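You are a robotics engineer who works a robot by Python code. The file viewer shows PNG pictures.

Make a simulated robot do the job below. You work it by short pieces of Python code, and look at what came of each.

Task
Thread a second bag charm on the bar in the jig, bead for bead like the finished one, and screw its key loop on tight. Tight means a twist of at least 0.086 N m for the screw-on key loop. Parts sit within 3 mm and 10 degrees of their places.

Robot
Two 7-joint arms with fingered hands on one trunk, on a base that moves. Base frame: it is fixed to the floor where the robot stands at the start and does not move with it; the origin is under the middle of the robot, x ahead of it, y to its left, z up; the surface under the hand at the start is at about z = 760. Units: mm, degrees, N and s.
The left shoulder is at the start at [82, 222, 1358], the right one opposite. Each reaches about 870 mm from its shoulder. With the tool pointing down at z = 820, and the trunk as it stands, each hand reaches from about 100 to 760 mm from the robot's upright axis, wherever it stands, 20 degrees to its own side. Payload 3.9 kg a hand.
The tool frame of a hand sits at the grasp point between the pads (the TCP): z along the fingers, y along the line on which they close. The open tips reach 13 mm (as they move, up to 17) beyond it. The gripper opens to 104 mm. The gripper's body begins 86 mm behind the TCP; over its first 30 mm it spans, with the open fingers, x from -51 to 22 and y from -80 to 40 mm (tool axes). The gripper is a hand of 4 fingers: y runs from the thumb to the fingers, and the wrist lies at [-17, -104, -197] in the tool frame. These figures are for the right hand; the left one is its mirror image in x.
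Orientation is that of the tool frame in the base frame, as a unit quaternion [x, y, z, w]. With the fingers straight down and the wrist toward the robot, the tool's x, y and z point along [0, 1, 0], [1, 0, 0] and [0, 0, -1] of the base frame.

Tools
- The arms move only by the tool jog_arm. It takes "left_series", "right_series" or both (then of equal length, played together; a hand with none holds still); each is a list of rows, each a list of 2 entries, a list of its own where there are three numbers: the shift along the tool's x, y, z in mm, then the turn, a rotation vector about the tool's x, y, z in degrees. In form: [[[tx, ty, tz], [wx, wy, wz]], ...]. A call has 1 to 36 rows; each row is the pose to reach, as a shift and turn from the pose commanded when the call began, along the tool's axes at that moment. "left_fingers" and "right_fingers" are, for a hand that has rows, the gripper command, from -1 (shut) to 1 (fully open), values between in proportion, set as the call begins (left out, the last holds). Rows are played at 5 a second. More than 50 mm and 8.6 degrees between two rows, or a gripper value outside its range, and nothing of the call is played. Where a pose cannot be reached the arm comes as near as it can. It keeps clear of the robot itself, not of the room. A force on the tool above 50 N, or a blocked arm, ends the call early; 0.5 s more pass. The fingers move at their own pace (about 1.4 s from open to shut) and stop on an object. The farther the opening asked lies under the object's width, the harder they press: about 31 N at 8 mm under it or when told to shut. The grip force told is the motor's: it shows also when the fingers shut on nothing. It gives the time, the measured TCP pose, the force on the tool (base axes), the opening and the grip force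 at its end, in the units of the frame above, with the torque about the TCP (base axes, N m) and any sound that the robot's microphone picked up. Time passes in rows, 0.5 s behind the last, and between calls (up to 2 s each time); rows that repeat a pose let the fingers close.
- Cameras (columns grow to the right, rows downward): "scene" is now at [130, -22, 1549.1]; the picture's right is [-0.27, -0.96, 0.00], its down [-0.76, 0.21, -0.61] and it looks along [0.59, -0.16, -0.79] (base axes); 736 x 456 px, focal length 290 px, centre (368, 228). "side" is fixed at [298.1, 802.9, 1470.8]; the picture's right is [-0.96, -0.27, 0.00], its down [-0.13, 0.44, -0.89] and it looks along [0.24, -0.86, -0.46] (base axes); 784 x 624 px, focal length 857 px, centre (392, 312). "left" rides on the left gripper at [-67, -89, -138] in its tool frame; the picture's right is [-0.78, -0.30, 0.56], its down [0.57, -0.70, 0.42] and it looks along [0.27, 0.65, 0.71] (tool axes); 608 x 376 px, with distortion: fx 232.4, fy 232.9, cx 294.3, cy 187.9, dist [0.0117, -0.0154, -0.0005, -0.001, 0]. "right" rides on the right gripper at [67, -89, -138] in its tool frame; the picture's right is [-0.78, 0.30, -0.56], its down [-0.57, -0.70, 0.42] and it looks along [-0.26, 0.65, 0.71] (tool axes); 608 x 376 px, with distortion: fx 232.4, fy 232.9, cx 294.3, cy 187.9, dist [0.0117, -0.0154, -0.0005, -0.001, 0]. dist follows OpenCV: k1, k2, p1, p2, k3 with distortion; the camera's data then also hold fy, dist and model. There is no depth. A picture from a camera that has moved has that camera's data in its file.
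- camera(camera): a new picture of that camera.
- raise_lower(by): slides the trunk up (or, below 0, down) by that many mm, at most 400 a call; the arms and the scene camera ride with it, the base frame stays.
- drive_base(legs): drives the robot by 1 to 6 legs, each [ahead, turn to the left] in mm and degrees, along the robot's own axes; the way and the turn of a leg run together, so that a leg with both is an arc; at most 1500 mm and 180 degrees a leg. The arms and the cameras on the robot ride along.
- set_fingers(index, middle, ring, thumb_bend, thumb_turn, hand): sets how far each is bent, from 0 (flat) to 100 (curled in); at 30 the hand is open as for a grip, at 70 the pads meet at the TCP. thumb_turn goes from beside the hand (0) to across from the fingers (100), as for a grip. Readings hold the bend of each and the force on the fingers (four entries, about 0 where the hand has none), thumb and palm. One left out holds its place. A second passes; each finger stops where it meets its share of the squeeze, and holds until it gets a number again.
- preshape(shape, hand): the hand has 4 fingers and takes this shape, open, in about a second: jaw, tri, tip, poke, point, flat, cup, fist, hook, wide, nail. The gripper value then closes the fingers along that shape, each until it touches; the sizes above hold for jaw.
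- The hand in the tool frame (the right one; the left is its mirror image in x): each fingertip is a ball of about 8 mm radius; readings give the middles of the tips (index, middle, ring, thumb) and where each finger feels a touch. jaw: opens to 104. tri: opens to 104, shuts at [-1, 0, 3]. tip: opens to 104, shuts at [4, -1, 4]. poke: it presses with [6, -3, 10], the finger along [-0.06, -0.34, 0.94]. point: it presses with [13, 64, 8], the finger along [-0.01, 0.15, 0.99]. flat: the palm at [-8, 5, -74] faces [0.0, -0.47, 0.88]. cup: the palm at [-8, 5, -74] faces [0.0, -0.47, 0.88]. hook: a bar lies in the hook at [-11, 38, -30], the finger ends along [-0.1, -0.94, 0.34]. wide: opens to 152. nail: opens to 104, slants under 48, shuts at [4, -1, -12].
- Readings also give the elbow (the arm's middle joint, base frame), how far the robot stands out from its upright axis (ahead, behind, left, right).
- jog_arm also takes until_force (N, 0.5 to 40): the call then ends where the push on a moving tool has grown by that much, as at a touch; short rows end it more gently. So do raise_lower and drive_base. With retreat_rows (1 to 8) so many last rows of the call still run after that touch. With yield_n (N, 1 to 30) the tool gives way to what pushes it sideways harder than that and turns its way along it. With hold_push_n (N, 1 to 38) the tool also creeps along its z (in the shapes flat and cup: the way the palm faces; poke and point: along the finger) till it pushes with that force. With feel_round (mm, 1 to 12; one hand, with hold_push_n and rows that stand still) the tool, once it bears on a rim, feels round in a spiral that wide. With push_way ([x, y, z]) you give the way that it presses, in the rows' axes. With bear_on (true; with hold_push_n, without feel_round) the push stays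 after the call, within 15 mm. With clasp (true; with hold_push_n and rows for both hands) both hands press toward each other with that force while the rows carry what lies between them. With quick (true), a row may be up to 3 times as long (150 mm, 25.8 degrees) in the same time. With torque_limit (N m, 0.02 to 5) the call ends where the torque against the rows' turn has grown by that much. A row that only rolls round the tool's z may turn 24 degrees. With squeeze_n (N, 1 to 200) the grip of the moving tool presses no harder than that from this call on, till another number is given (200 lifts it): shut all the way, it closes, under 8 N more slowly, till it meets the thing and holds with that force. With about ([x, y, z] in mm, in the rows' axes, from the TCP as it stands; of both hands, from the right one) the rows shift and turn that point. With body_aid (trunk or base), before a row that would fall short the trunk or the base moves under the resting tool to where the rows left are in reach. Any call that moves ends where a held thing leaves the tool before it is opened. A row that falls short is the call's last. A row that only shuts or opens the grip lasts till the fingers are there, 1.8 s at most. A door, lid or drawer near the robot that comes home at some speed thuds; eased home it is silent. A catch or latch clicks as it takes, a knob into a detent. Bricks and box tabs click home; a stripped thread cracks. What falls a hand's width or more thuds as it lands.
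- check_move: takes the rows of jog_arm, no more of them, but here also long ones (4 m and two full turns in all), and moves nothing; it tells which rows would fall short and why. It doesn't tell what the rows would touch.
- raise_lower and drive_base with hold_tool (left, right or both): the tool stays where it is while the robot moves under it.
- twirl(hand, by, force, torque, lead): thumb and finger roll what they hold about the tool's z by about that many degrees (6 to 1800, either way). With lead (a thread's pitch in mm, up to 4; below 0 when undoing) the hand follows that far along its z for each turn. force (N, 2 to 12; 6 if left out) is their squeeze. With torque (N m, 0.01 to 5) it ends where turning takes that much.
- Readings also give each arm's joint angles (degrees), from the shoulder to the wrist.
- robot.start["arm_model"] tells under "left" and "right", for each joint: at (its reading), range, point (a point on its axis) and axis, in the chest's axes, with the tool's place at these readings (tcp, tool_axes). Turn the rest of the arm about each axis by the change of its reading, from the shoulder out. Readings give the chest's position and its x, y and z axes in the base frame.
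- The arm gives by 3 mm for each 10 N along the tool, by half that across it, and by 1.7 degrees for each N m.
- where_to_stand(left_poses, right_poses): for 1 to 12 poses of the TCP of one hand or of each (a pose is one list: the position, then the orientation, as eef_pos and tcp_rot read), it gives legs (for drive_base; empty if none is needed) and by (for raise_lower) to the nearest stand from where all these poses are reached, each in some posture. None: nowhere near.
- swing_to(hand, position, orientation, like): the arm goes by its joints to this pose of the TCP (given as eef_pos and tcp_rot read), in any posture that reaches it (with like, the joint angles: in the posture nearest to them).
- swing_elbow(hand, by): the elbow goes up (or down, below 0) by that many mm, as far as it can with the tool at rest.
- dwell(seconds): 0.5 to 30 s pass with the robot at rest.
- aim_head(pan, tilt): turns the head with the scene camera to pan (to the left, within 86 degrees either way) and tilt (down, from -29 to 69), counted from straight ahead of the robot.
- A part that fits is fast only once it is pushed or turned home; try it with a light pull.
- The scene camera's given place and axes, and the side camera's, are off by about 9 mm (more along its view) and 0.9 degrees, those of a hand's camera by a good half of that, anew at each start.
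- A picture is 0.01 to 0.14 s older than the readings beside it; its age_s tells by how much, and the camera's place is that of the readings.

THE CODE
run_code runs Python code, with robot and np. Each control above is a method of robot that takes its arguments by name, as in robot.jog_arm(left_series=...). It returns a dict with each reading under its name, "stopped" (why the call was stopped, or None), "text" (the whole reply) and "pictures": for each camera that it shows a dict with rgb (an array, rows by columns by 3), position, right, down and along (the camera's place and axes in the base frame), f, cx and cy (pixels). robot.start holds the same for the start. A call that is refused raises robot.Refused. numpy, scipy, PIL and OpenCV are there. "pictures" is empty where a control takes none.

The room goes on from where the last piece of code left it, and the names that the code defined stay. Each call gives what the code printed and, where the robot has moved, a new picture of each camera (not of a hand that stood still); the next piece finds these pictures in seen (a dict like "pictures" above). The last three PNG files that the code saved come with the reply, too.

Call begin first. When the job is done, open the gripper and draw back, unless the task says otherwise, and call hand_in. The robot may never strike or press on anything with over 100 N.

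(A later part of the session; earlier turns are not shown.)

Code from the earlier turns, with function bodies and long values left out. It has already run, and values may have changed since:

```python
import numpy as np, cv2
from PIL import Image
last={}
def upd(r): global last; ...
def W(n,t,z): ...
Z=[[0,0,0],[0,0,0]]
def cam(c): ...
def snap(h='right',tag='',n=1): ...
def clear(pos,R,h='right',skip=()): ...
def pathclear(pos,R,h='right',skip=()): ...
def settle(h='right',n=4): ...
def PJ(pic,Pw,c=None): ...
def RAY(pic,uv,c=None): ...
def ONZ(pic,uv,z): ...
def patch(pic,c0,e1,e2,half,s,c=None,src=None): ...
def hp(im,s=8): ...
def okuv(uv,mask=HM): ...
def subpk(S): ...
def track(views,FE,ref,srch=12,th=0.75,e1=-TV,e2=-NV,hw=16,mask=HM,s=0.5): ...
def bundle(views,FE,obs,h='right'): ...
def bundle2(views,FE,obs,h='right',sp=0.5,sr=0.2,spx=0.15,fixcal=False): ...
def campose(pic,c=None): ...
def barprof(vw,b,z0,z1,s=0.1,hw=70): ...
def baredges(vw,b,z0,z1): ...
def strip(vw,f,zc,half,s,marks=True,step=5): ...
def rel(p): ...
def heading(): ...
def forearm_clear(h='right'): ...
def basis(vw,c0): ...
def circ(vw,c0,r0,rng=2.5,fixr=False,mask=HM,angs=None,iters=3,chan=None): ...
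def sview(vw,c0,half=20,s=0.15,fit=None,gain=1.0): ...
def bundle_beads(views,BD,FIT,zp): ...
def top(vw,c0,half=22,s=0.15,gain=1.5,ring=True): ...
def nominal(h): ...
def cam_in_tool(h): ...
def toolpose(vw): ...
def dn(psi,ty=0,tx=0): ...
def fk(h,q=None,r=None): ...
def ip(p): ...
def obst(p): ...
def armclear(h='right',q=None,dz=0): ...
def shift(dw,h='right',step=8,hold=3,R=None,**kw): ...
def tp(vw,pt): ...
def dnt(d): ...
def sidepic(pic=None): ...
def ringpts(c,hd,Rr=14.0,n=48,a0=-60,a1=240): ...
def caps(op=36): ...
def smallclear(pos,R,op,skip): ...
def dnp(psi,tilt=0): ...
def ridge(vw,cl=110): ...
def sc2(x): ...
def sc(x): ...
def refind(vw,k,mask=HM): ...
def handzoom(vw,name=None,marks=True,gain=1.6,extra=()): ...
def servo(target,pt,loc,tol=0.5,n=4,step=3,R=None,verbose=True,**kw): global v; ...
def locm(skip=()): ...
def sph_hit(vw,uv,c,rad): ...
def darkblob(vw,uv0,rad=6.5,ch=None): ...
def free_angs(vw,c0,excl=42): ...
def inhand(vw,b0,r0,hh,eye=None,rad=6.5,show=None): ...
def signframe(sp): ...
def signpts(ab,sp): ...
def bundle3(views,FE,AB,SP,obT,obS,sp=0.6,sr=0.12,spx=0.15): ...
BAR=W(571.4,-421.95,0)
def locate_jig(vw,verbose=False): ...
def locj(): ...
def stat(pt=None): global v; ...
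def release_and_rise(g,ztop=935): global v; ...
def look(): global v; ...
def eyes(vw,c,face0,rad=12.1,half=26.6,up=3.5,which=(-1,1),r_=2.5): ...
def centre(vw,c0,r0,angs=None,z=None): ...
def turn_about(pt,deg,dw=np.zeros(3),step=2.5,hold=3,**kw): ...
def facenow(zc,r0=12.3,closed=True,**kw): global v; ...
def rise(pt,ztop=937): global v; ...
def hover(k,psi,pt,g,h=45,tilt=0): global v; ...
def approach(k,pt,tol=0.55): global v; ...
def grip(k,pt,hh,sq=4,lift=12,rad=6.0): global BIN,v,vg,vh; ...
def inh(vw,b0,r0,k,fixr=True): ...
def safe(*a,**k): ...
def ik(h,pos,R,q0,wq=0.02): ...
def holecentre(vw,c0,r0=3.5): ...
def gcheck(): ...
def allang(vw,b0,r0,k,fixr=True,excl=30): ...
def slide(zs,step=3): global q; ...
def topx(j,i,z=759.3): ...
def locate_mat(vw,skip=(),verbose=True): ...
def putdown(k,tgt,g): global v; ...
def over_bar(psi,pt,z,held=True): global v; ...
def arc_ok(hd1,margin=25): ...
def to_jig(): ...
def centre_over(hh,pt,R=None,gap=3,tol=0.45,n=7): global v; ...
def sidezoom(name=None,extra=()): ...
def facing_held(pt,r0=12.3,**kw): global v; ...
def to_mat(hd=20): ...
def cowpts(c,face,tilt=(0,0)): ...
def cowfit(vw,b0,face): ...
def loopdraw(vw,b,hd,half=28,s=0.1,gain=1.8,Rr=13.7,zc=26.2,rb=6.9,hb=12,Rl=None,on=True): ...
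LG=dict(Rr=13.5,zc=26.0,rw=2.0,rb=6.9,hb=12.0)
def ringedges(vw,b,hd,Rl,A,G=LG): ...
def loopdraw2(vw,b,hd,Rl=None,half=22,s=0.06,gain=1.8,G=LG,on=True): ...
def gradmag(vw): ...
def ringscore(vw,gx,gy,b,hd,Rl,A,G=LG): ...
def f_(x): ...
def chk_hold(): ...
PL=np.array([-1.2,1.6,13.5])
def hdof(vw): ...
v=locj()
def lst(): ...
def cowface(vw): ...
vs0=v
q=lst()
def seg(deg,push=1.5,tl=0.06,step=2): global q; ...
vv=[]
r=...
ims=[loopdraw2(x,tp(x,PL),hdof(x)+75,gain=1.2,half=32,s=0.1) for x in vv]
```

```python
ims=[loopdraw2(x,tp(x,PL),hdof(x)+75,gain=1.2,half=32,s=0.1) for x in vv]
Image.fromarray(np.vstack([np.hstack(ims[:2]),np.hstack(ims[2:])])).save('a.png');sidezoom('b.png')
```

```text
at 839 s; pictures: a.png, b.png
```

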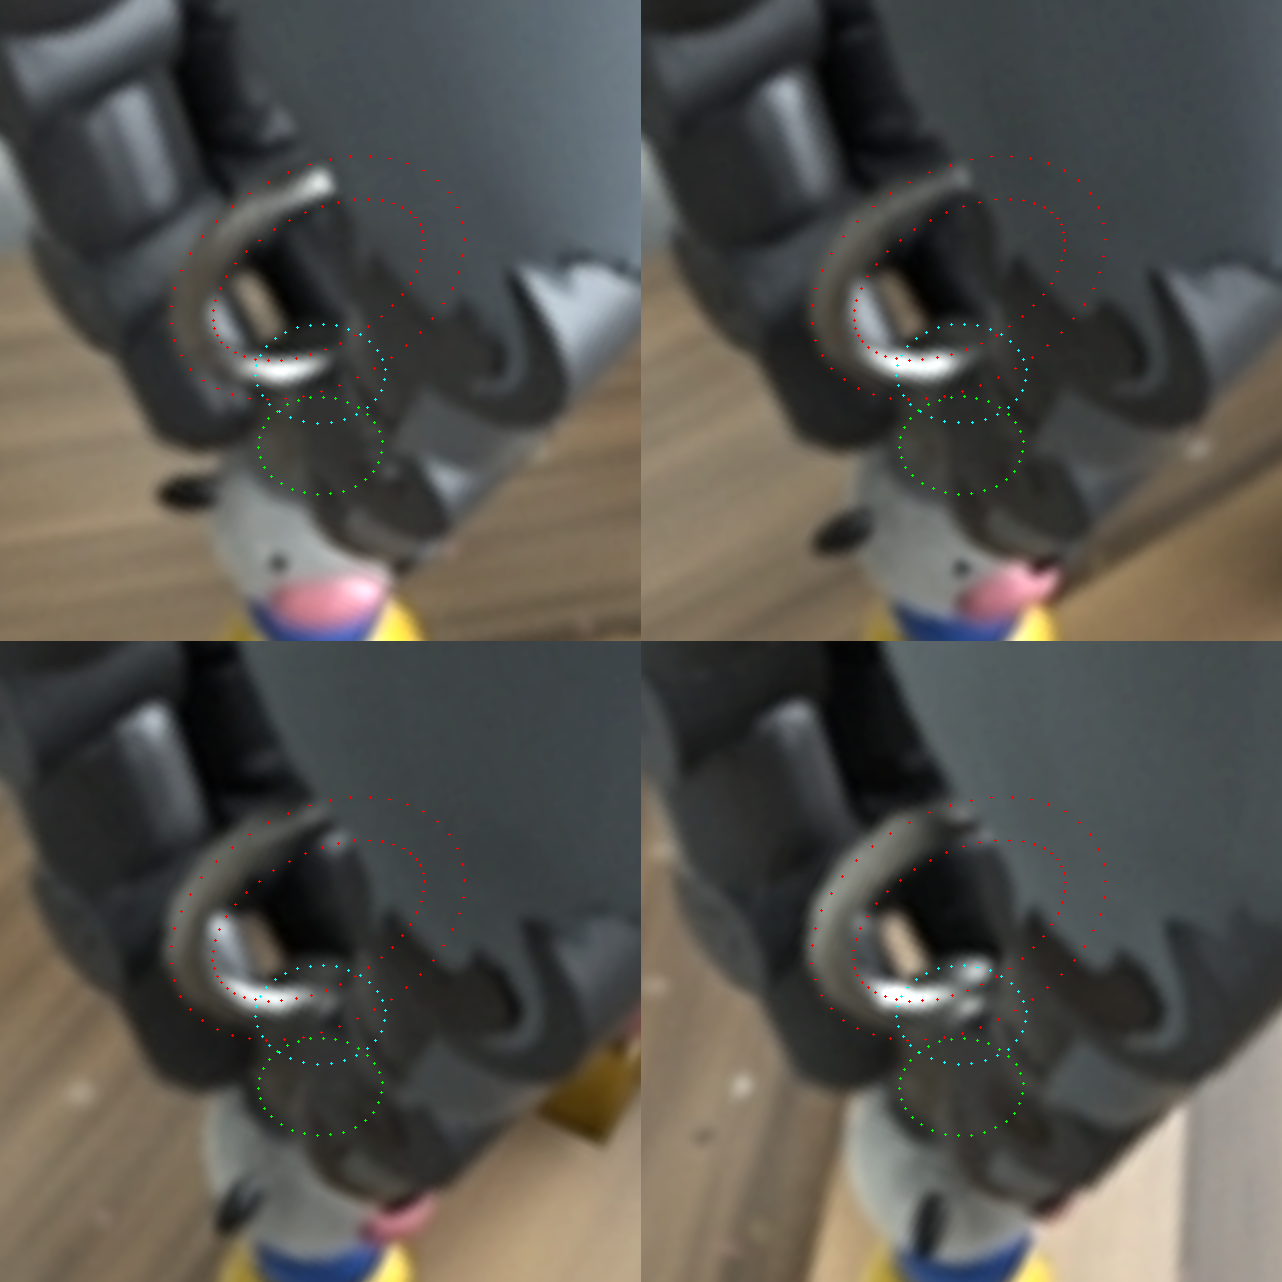

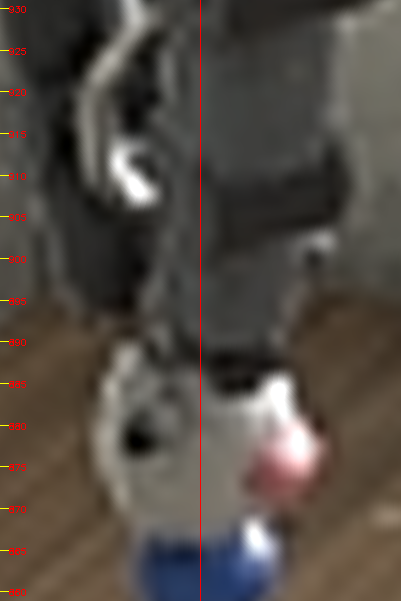

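```python
vv=[v]
for i in range(4):
    r=shift(np.array([0,0,1.0]),step=0.5,until_force=2.5);q=lst();vv.append(v)
    if r['stopped'] or last['right_mean force'][2]<-1.2: break
ims=[loopdraw2(x,tp(x,PL),hdof(x)+75,gain=1.2,half=30,s=0.1) for x in (vv[0],vv[-1])]
Image.fromarray(np.hstack(ims)).save('a.png')
```

```text
off [-0.63 -1.04] z 889.13 F [-0.06, 0.1, 0.77] fingers [2.6, 3.4, 0.1, 0.0, 3.8, 0.1] None
   T [-0.02, 0.01, 0.04] touch [[3.9, 6.0, 1.6], [-7.0, 5.3, 4.1], None, [-0.1, -4.3, 3.3]] []
off [-0.54 -1.12] z 889.86 F [-0.11, -0.04, -0.75] fingers [2.9, 3.2, 0.1, 0.0, 3.7, 0.1] None
   T [0.02, -0.01, 0.0] touch [[3.4, 6.1, 3.6], [-7.1, 5.5, 4.5], None, [-0.5, -3.7, 2.9]] []
off [ 0.31 -0.58] z 890.95 F [-0.23, 0.5, -1.38] fingers [2.9, 2.8, 0.1, 0.0, 3.7, 0.1] None
   T [-0.01, -0.02, 0.04] touch [[4.9, 5.6, 2.7], [-7.5, 5.4, 3.8], None, [0.5, -4.2, 3.2]] []
at 843 s; pictures: scene, side, a.png
```

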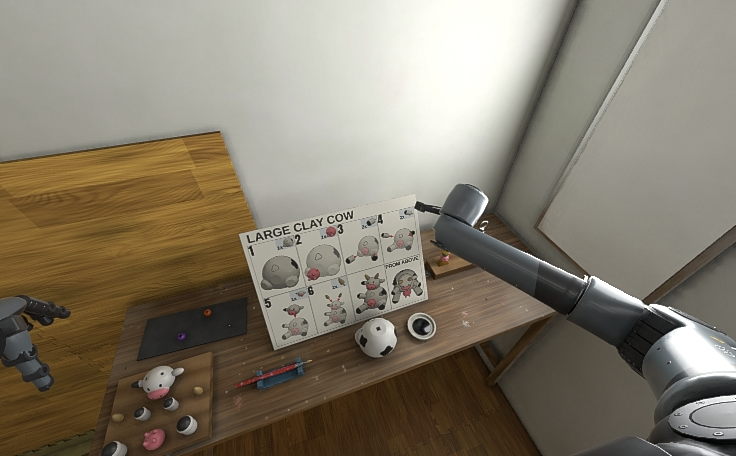

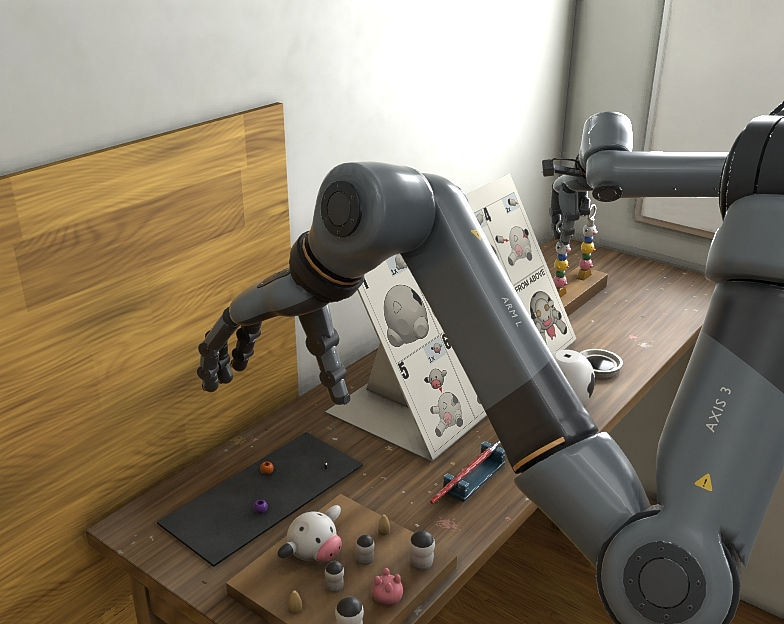

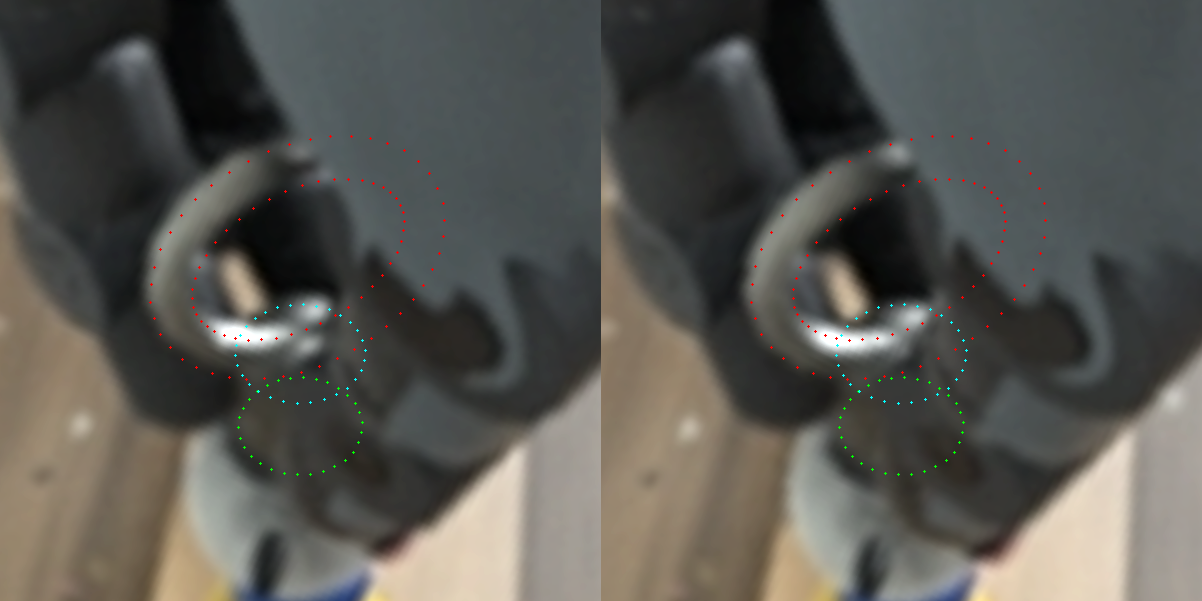

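```python
shift(np.array([0,0,-1.0]),step=0.5);q=lst()
upd(robot.jog_arm(right_series=[Z]*6,right_fingers=-0.35));print(last['right_opening'],last['right_finger forces'])
v=locj();va=v
rise(PL,945)
R=dn(-15);safe(BAR+[0,0,950]-R.apply(PL),R,step=8,astep=4,hold=0,margin=8)
R=dn(10);safe(BAR+W(0,-14,950)-R.apply(PL),R,step=8,astep=4,hold=4,margin=8)
v=locate_jig(snap('right','j',4))
LG.update(Rr=12.9,zc=25.6)
Image.fromarray(np.hstack([loopdraw2(x,BAR+[0,0,890.4],30,gain=1.2,half=26,s=0.07) for x in (va,v)])).save('a.png');sidezoom('b.png')
```

```text
off [ 0.08 -1.04] z 890.42 F [-0.4, -0.03, -0.65] fingers [3.0, 3.0, 0.0, 0.1, 3.6, 0.1] None
   T [0.02, -0.03, -0.01] touch [[3.0, 5.3, 3.0], [-6.9, 4.7, 4.0], None, [1.2, -3.3, 2.5]] []
32.5 [0.0, 0.1, 0.0, 0.0, 0.0, 0.0]
risen [ -0.17   0.78 945.23]
at 855 s; pictures: scene, right, side, a.png, b.png
```

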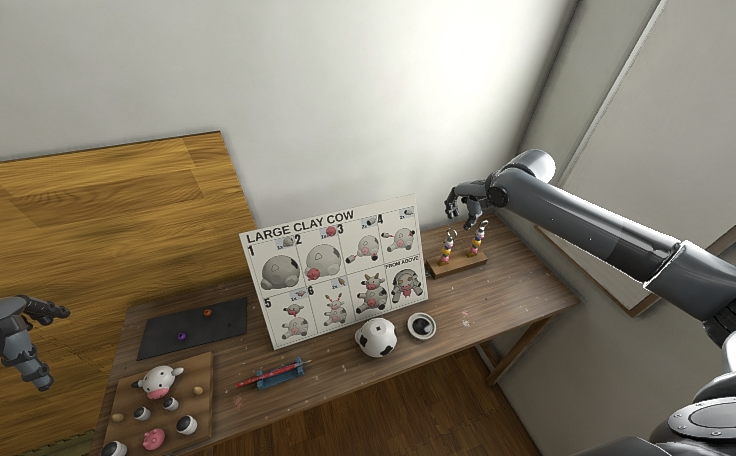

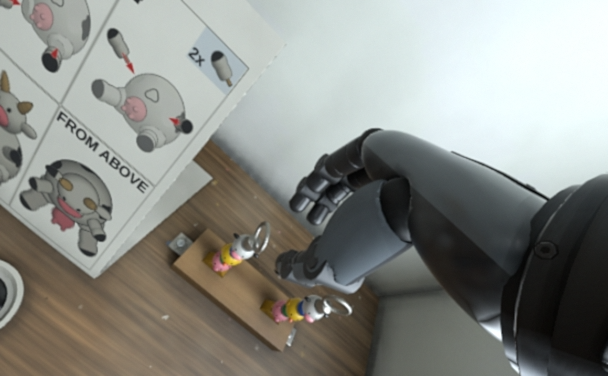

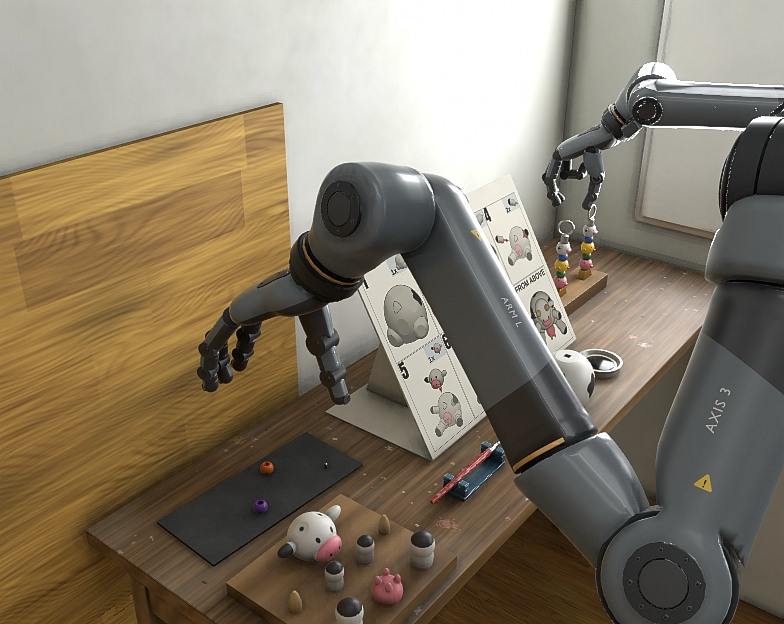

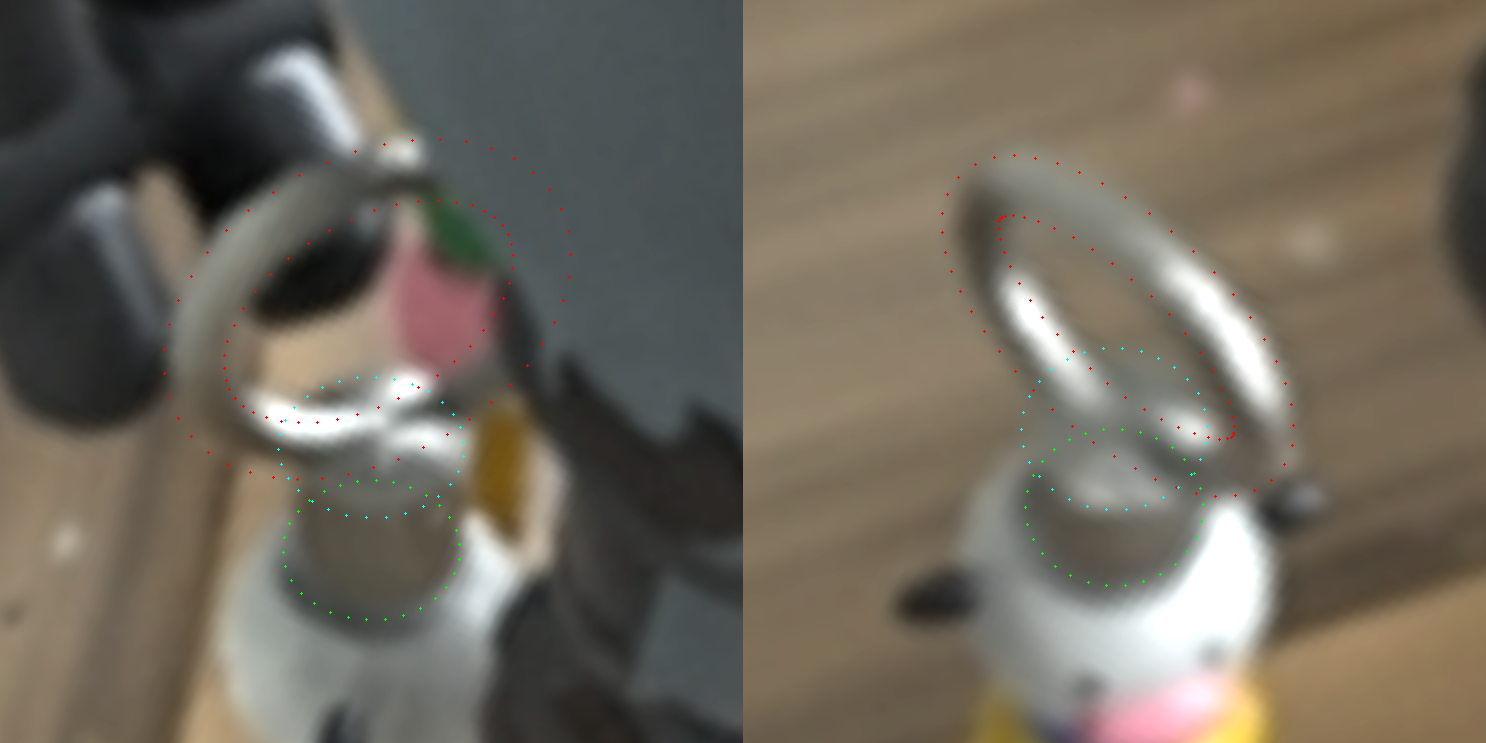

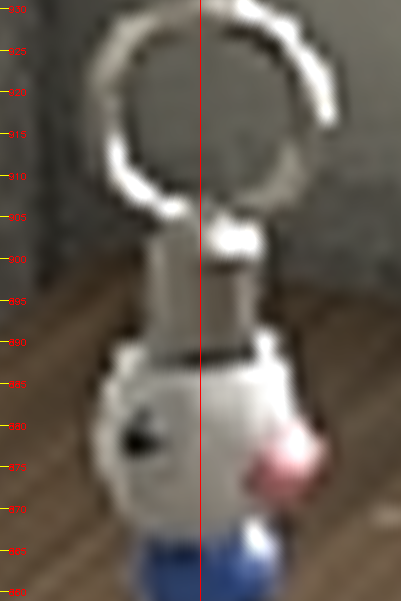

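```python
shift(np.array([0,0,8.]),hold=0)
upd(robot.preshape(shape='tip',hand='right'))
upd(robot.jog_arm(right_series=[Z]*9,right_fingers=-0.68));print(last['right_opening'],last['right_fingertips'])
T=np.array(last['right_fingertips']);PC=(T[0]+T[3])/2;dT=T[0]-T[3];print(PC,np.linalg.norm(dT)/2,np.degrees(np.arctan2(dT[0],dT[1])))
ZR=916.0
for psi in (40,73):
    R=dn(psi);safe(BAR+[0,0,955]-R.apply(PC),R,step=8,astep=4,hold=3 if psi>70 else 0,margin=8)
v=locj()
servo(BAR+[0,0,946],PC,locj,tol=0.6,n=3,step=3)
print(armclear(dz=-30))
handzoom(v,'a.png',gain=1.2,extra=[BAR+[0,0,ZR]])
```

```text
15.0 [[7.9, 14.8, 3.7], [-10.8, -3.6, -46.3], [-30.2, -7.5, -54.0], [0.0, -17.0, 2.9]]
[ 3.95 -1.1   3.3 ] 16.388181717323008 13.951423723059246
  servo err [ 0.57 -0.74 -0.45]
  servo err [0.19 0.47 0.2 ]
{'rwall': 101, 'fin': 118, 'back': 139, 'sign': 166}
at 867 s; pictures: scene, right, side, a.png
```

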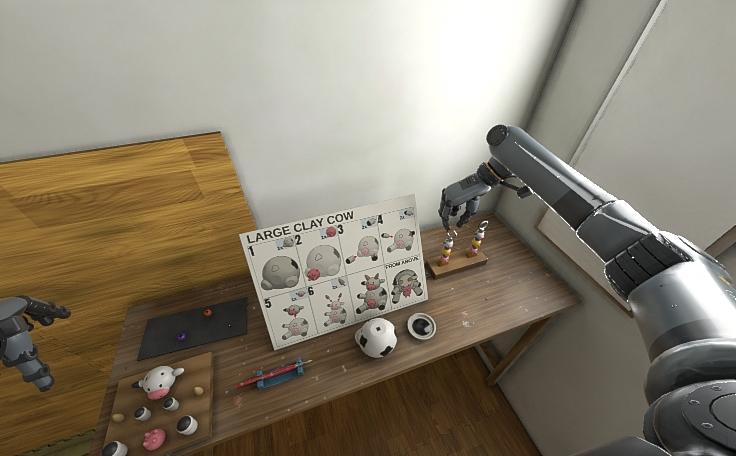

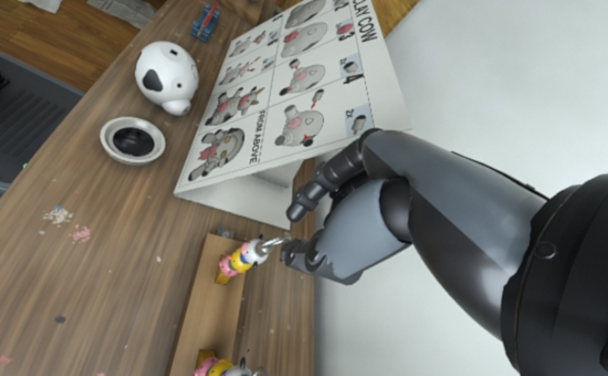

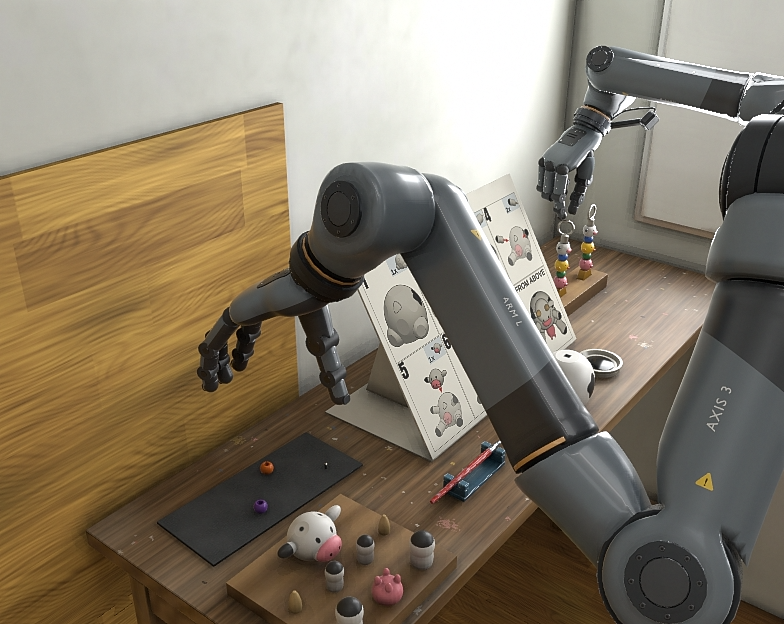

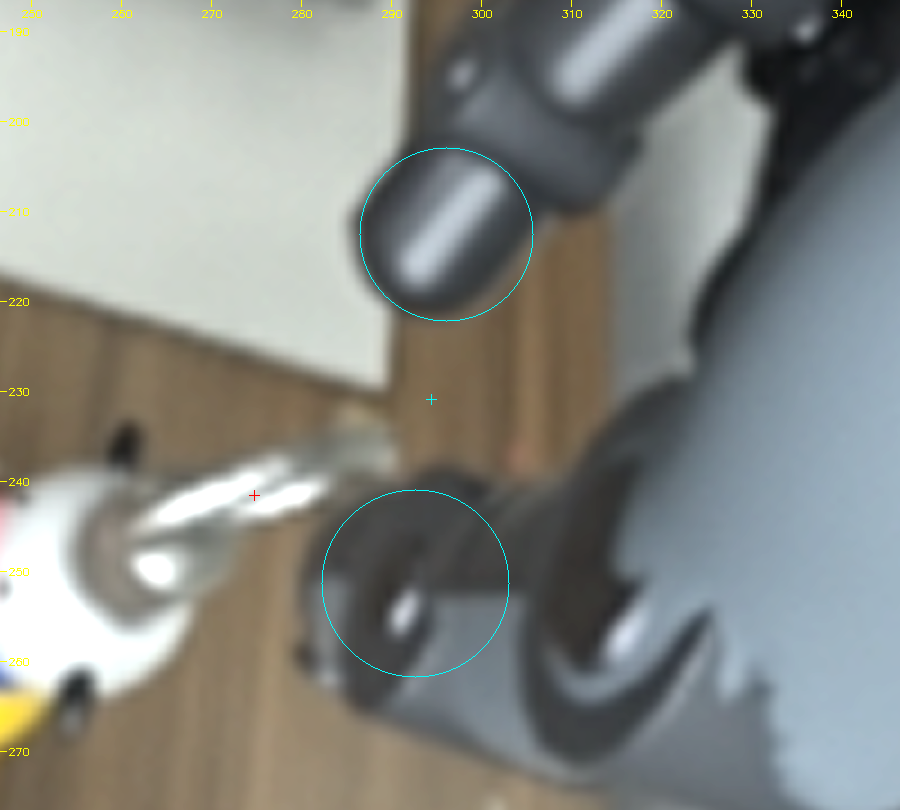

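```python
def wst():
    q=stat(PC);print('   psi',round(hdof(v),1),'T',last['right_wrist_torque'],'tips',last['right_fingertips'][0],last['right_fingertips'][3],'touch',last.get('right_touch'),last['text'][last['text'].find('head pan'):][30:]);return q
def wseg(deg,tl=0.06,step=2):
    global q
    e=BAR+[0,0,ZR]-q
    r=turn_about(PC,deg,dw=e*0.6,step=step,hold=2,torque_limit=tl);q=wst();return r
r=shift(BAR+[0,0,ZR]-tp(v,PC),step=2.5,until_force=1.5);q=wst()
vv=[v]
if not r['stopped']:
    for d in (-25,-20,-20):
        r=wseg(d);vv.append(v);ff=last['right_finger forces']
        if r['stopped'] or max(ff)>2.5: break
ims=[sview(x,BAR+[0,0,908],30,0.1,None,1.3) for x in vv];ims+=[ims[-1]*0]*(4-len(ims))
Image.fromarray(np.vstack([np.hstack(ims[:2]),np.hstack(ims[2:])])).save('a.png')
```

```text
off [-0.44 -0.66] z 916.48 F [-0.3, -0.38, 0.02] fingers [0.1, 0.1, 0.0, 0.1, 0.0, 0.0] None
   psi 72.5 T [0.0, 0.01, 0.01] tips [7.9, 14.8, 3.7] [0.0, -17.0, 2.9] touch None 
off [ 0.16 -0.55] z 915.92 F [-0.29, 0.26, 0.05] fingers [0.4, 0.0, 0.1, 0.0, 0.5, 0.1] None
   psi 47.9 T [-0.01, -0.03, -0.03] tips [7.7, 14.6, 5.2] [0.0, -17.0, 2.9] touch [[1.6, 12.0, 3.8], None, None, [7.1, -13.6, 3.0]] 
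off [ 1.23 -0.72] z 915.27 F [-0.11, -0.11, 0.02] fingers [0.5, 0.0, 0.0, 0.0, 0.4, 0.0] None
   psi 27.7 T [0.02, 0.0, 0.02] tips [8.6, 13.4, 4.1] [-0.1, -15.0, 2.5] touch [[3.6, 10.2, 3.4], None, None, [8.4, -14.7, -0.3]] 
off [-0.53  0.37] z 916.43 F [-0.04, 0.17, -0.35] fingers [0.6, 0.0, 0.0, 0.1, 0.7, 0.1] None
   psi 7.7 T [-0.01, -0.02, 0.01] tips [8.6, 13.4, 4.1] [-1.1, -14.8, 2.1] touch [[4.1, 9.1, 2.9], None, None, [7.0, -15.3, -1.5]]
at 879 s; pictures: scene, right, side, a.png
```

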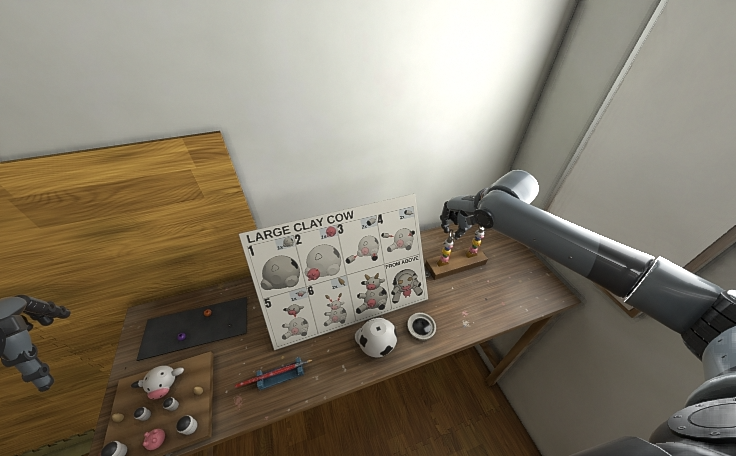

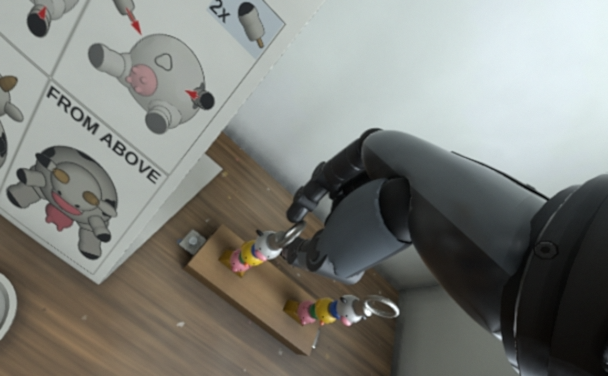

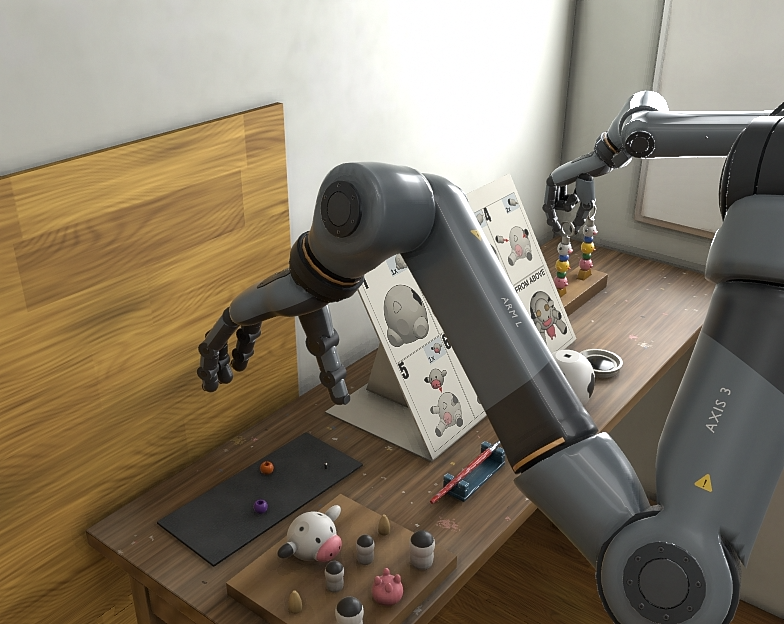

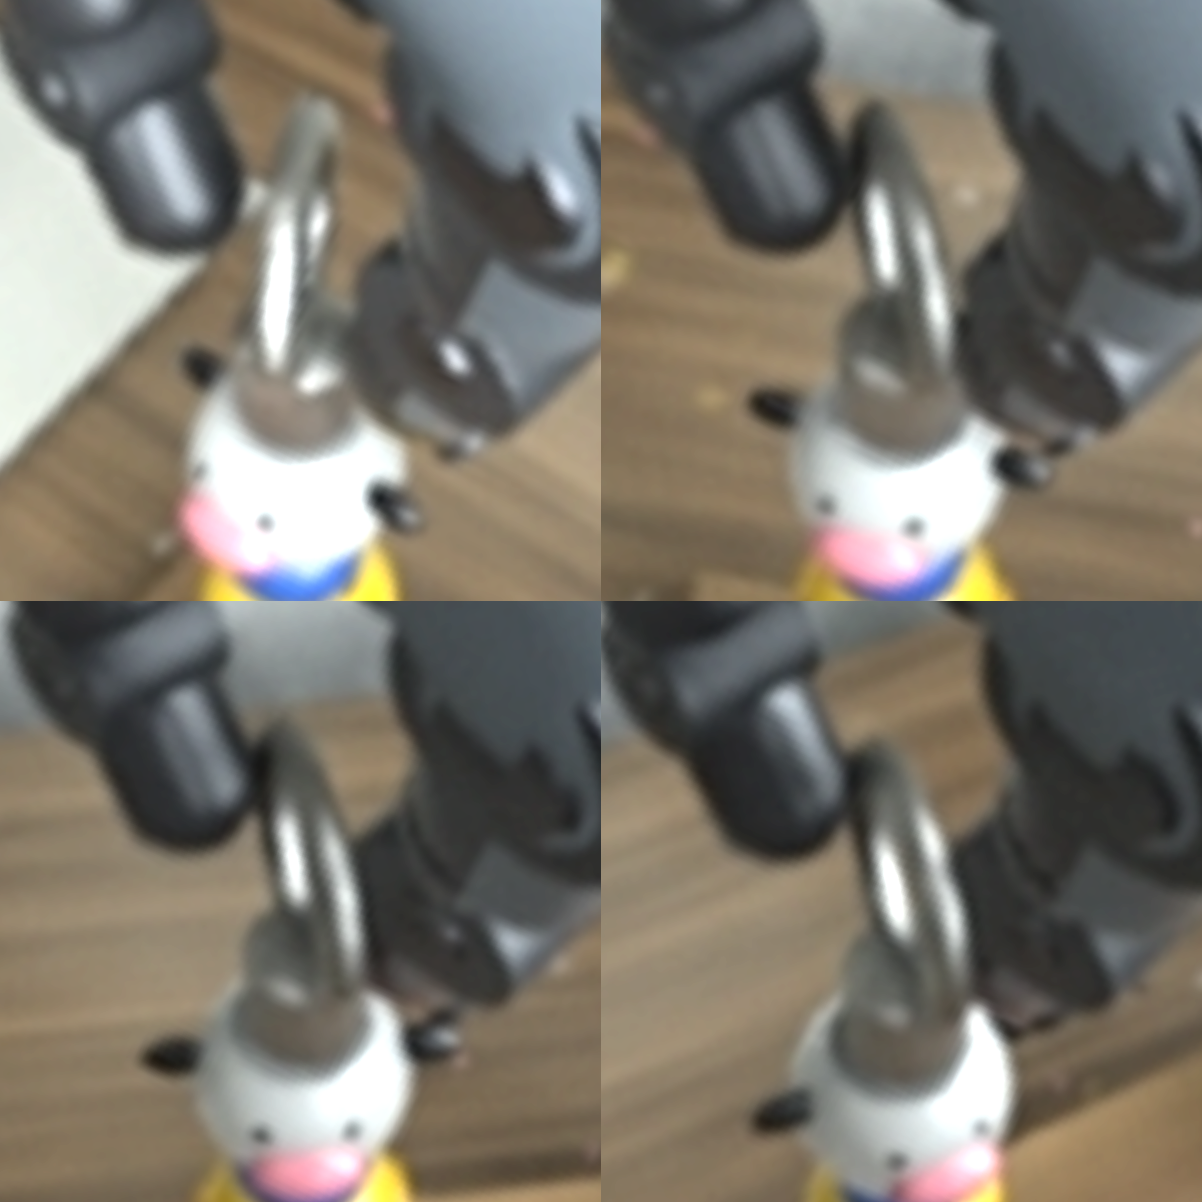

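```python
vv=[]
for d in (-17,-17,-17):
    r=wseg(d);vv.append(v);ff=last['right_finger forces']
    if r['stopped'] or max(ff)>2.5: break
ims=[sview(x,BAR+[0,0,908],30,0.12,None,1.3) for x in vv]
Image.fromarray(np.hstack(ims)).save('a.png')
```

```text
off [-1.1  -1.17] z 915.75 F [-0.44, 0.06, 0.25] fingers [0.6, 0.0, 0.0, 0.0, 0.6, 0.0] None
   psi -9.2 T [-0.03, 0.03, -0.01] tips [8.6, 13.4, 4.1] [-1.1, -14.8, 2.1] touch [[3.7, 9.8, 3.1], None, None, [6.6, -16.4, -3.6]] 
off [0.06 0.2 ] z 916.77 F [-0.22, -0.55, 0.05] fingers [0.7, 0.0, 0.0, 0.1, 0.9, 0.1] None
   psi -26.4 T [0.05, 0.03, 0.03] tips [7.9, 15.1, 3.7] [-1.1, -14.8, 2.1] touch [[7.2, 9.0, 1.9], None, None, [7.9, -16.9, -4.2]] 
off [-0.41  0.4 ] z 915.03 F [-0.41, -1.05, 0.05] fingers [0.8, 0.0, 0.0, 0.1, 0.8, 0.0] None
   psi -43.3 T [0.0, 0.01, 0.02] tips [7.9, 15.1, 3.7] [-0.3, -13.3, 2.1] touch [[7.5, 8.0, 2.1], None, None, [6.4, -17.3, -4.2]]
at 887 s; pictures: scene, right, side, a.png
```

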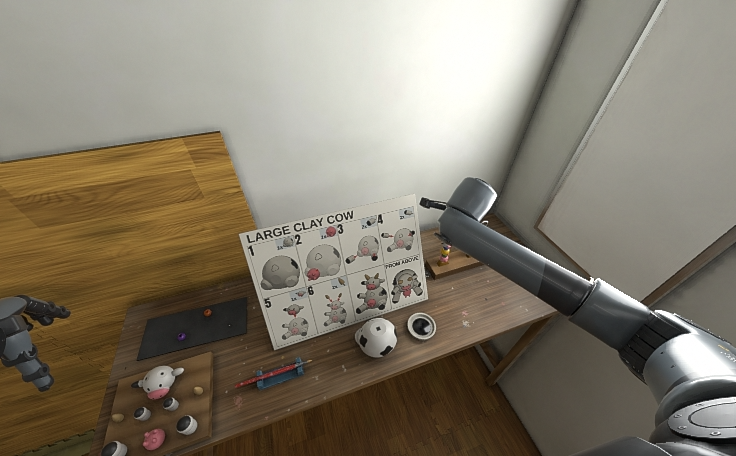

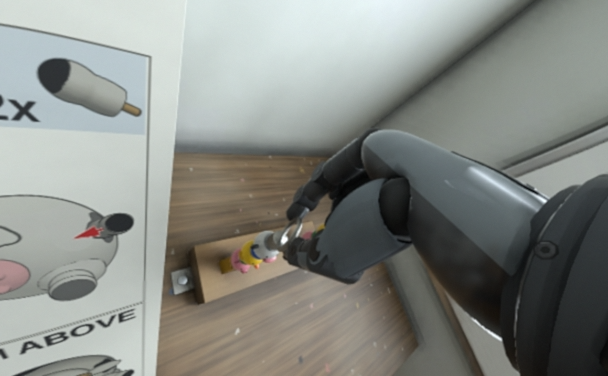

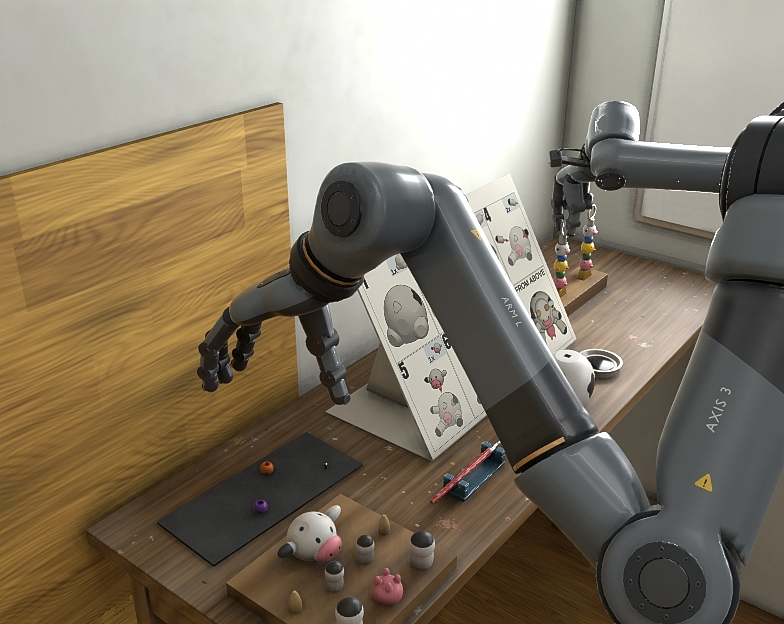

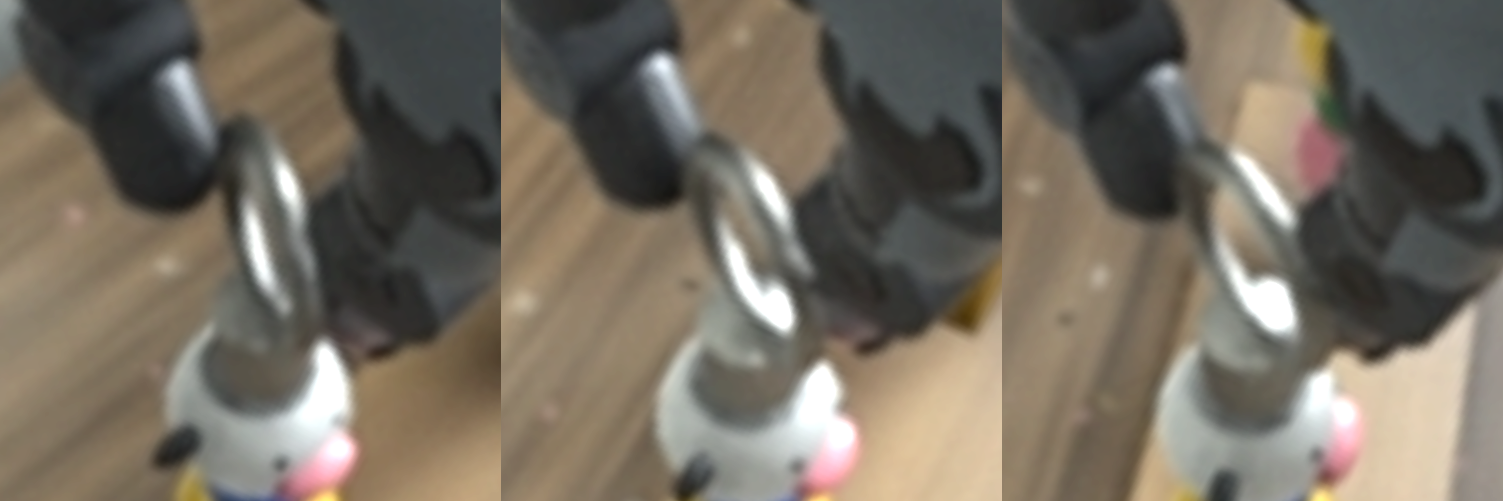

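```python
ims=[loopdraw2(x,BAR+[0,0,890.4],hdof(x)+14-d,gain=1.2,half=26,s=0.09) for x,d in zip(vv,(32,25,20))]
Image.fromarray(np.hstack(ims)).save('a.png');sidezoom('b.png')
```

```text
at 887 s; pictures: a.png, b.png
```

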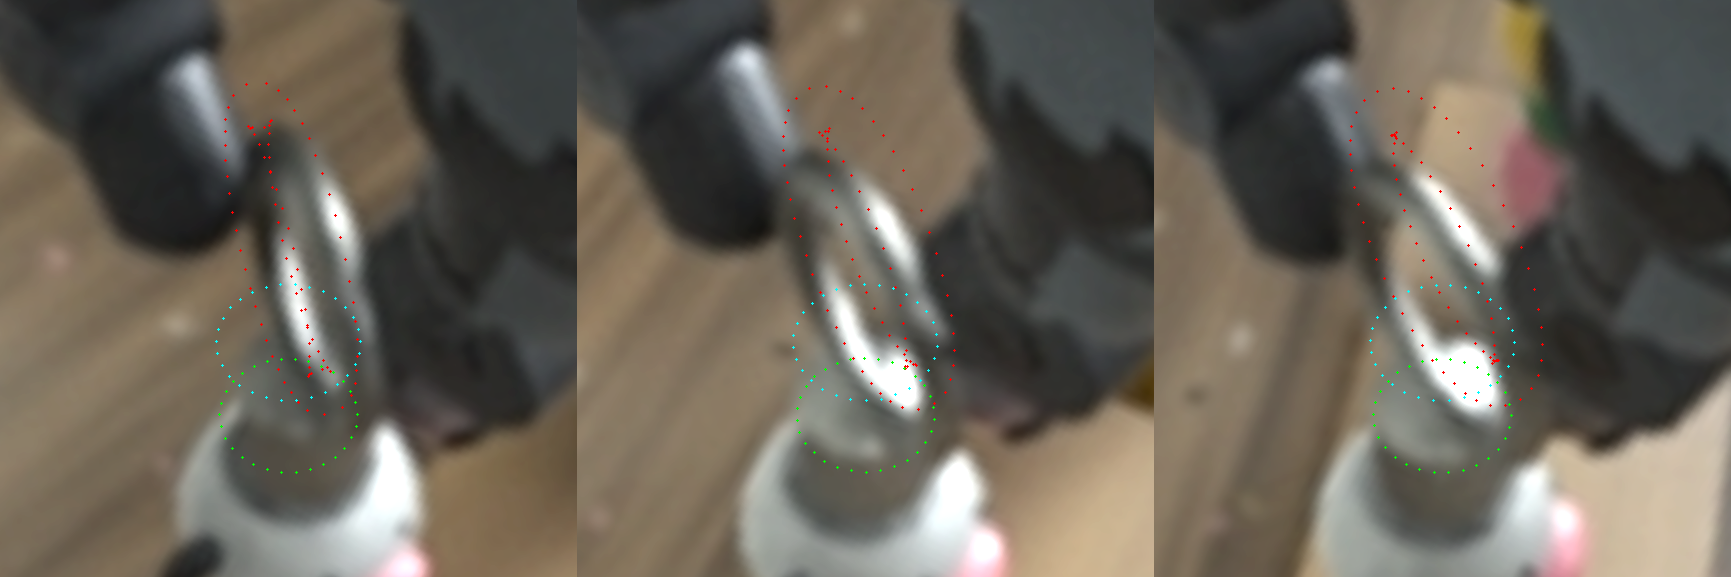

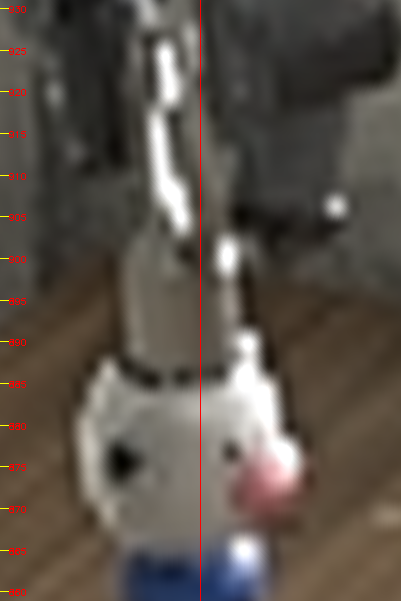

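```python
vlean=v
r=turn_about(PC,17,step=1.5,hold=2);q=wst();v1=v
r=turn_about(PC,15,step=1.5,hold=2);q=wst();v2=v
ims=[loopdraw2(x,BAR+[0,0,890.4],-50,gain=1.2,half=26,s=0.09) for x in (v1,v2)]
Image.fromarray(np.hstack(ims)).save('a.png');sidezoom('b.png')
Image.fromarray(np.hstack([np.clip(strip(x,BAR,850,(250,450),0.2)*1.2,0,255).astype(np.uint8) for x in (vlean,v2)])).save('c.png')
```

```text
off [ 0.05 -0.39] z 915.45 F [0.02, -0.25, 0.06] fingers [0.1, 0.0, 0.0, 0.1, 0.1, 0.0] None
   psi -26.4 T [0.0, -0.01, 0.01] tips [7.4, 13.4, 4.4] [-0.2, -16.2, 2.7] touch None 
off [0.05 0.7 ] z 914.98 F [0.11, 0.26, 0.12] fingers [0.0, 0.0, 0.0, 0.1, 0.0, 0.0] None
   psi -11.2 T [0.01, 0.01, -0.03] tips [7.9, 15.3, 3.6] [0.2, -16.8, 2.9] touch None
at 892 s; pictures: scene, right, side, a.png, b.png, c.png
```

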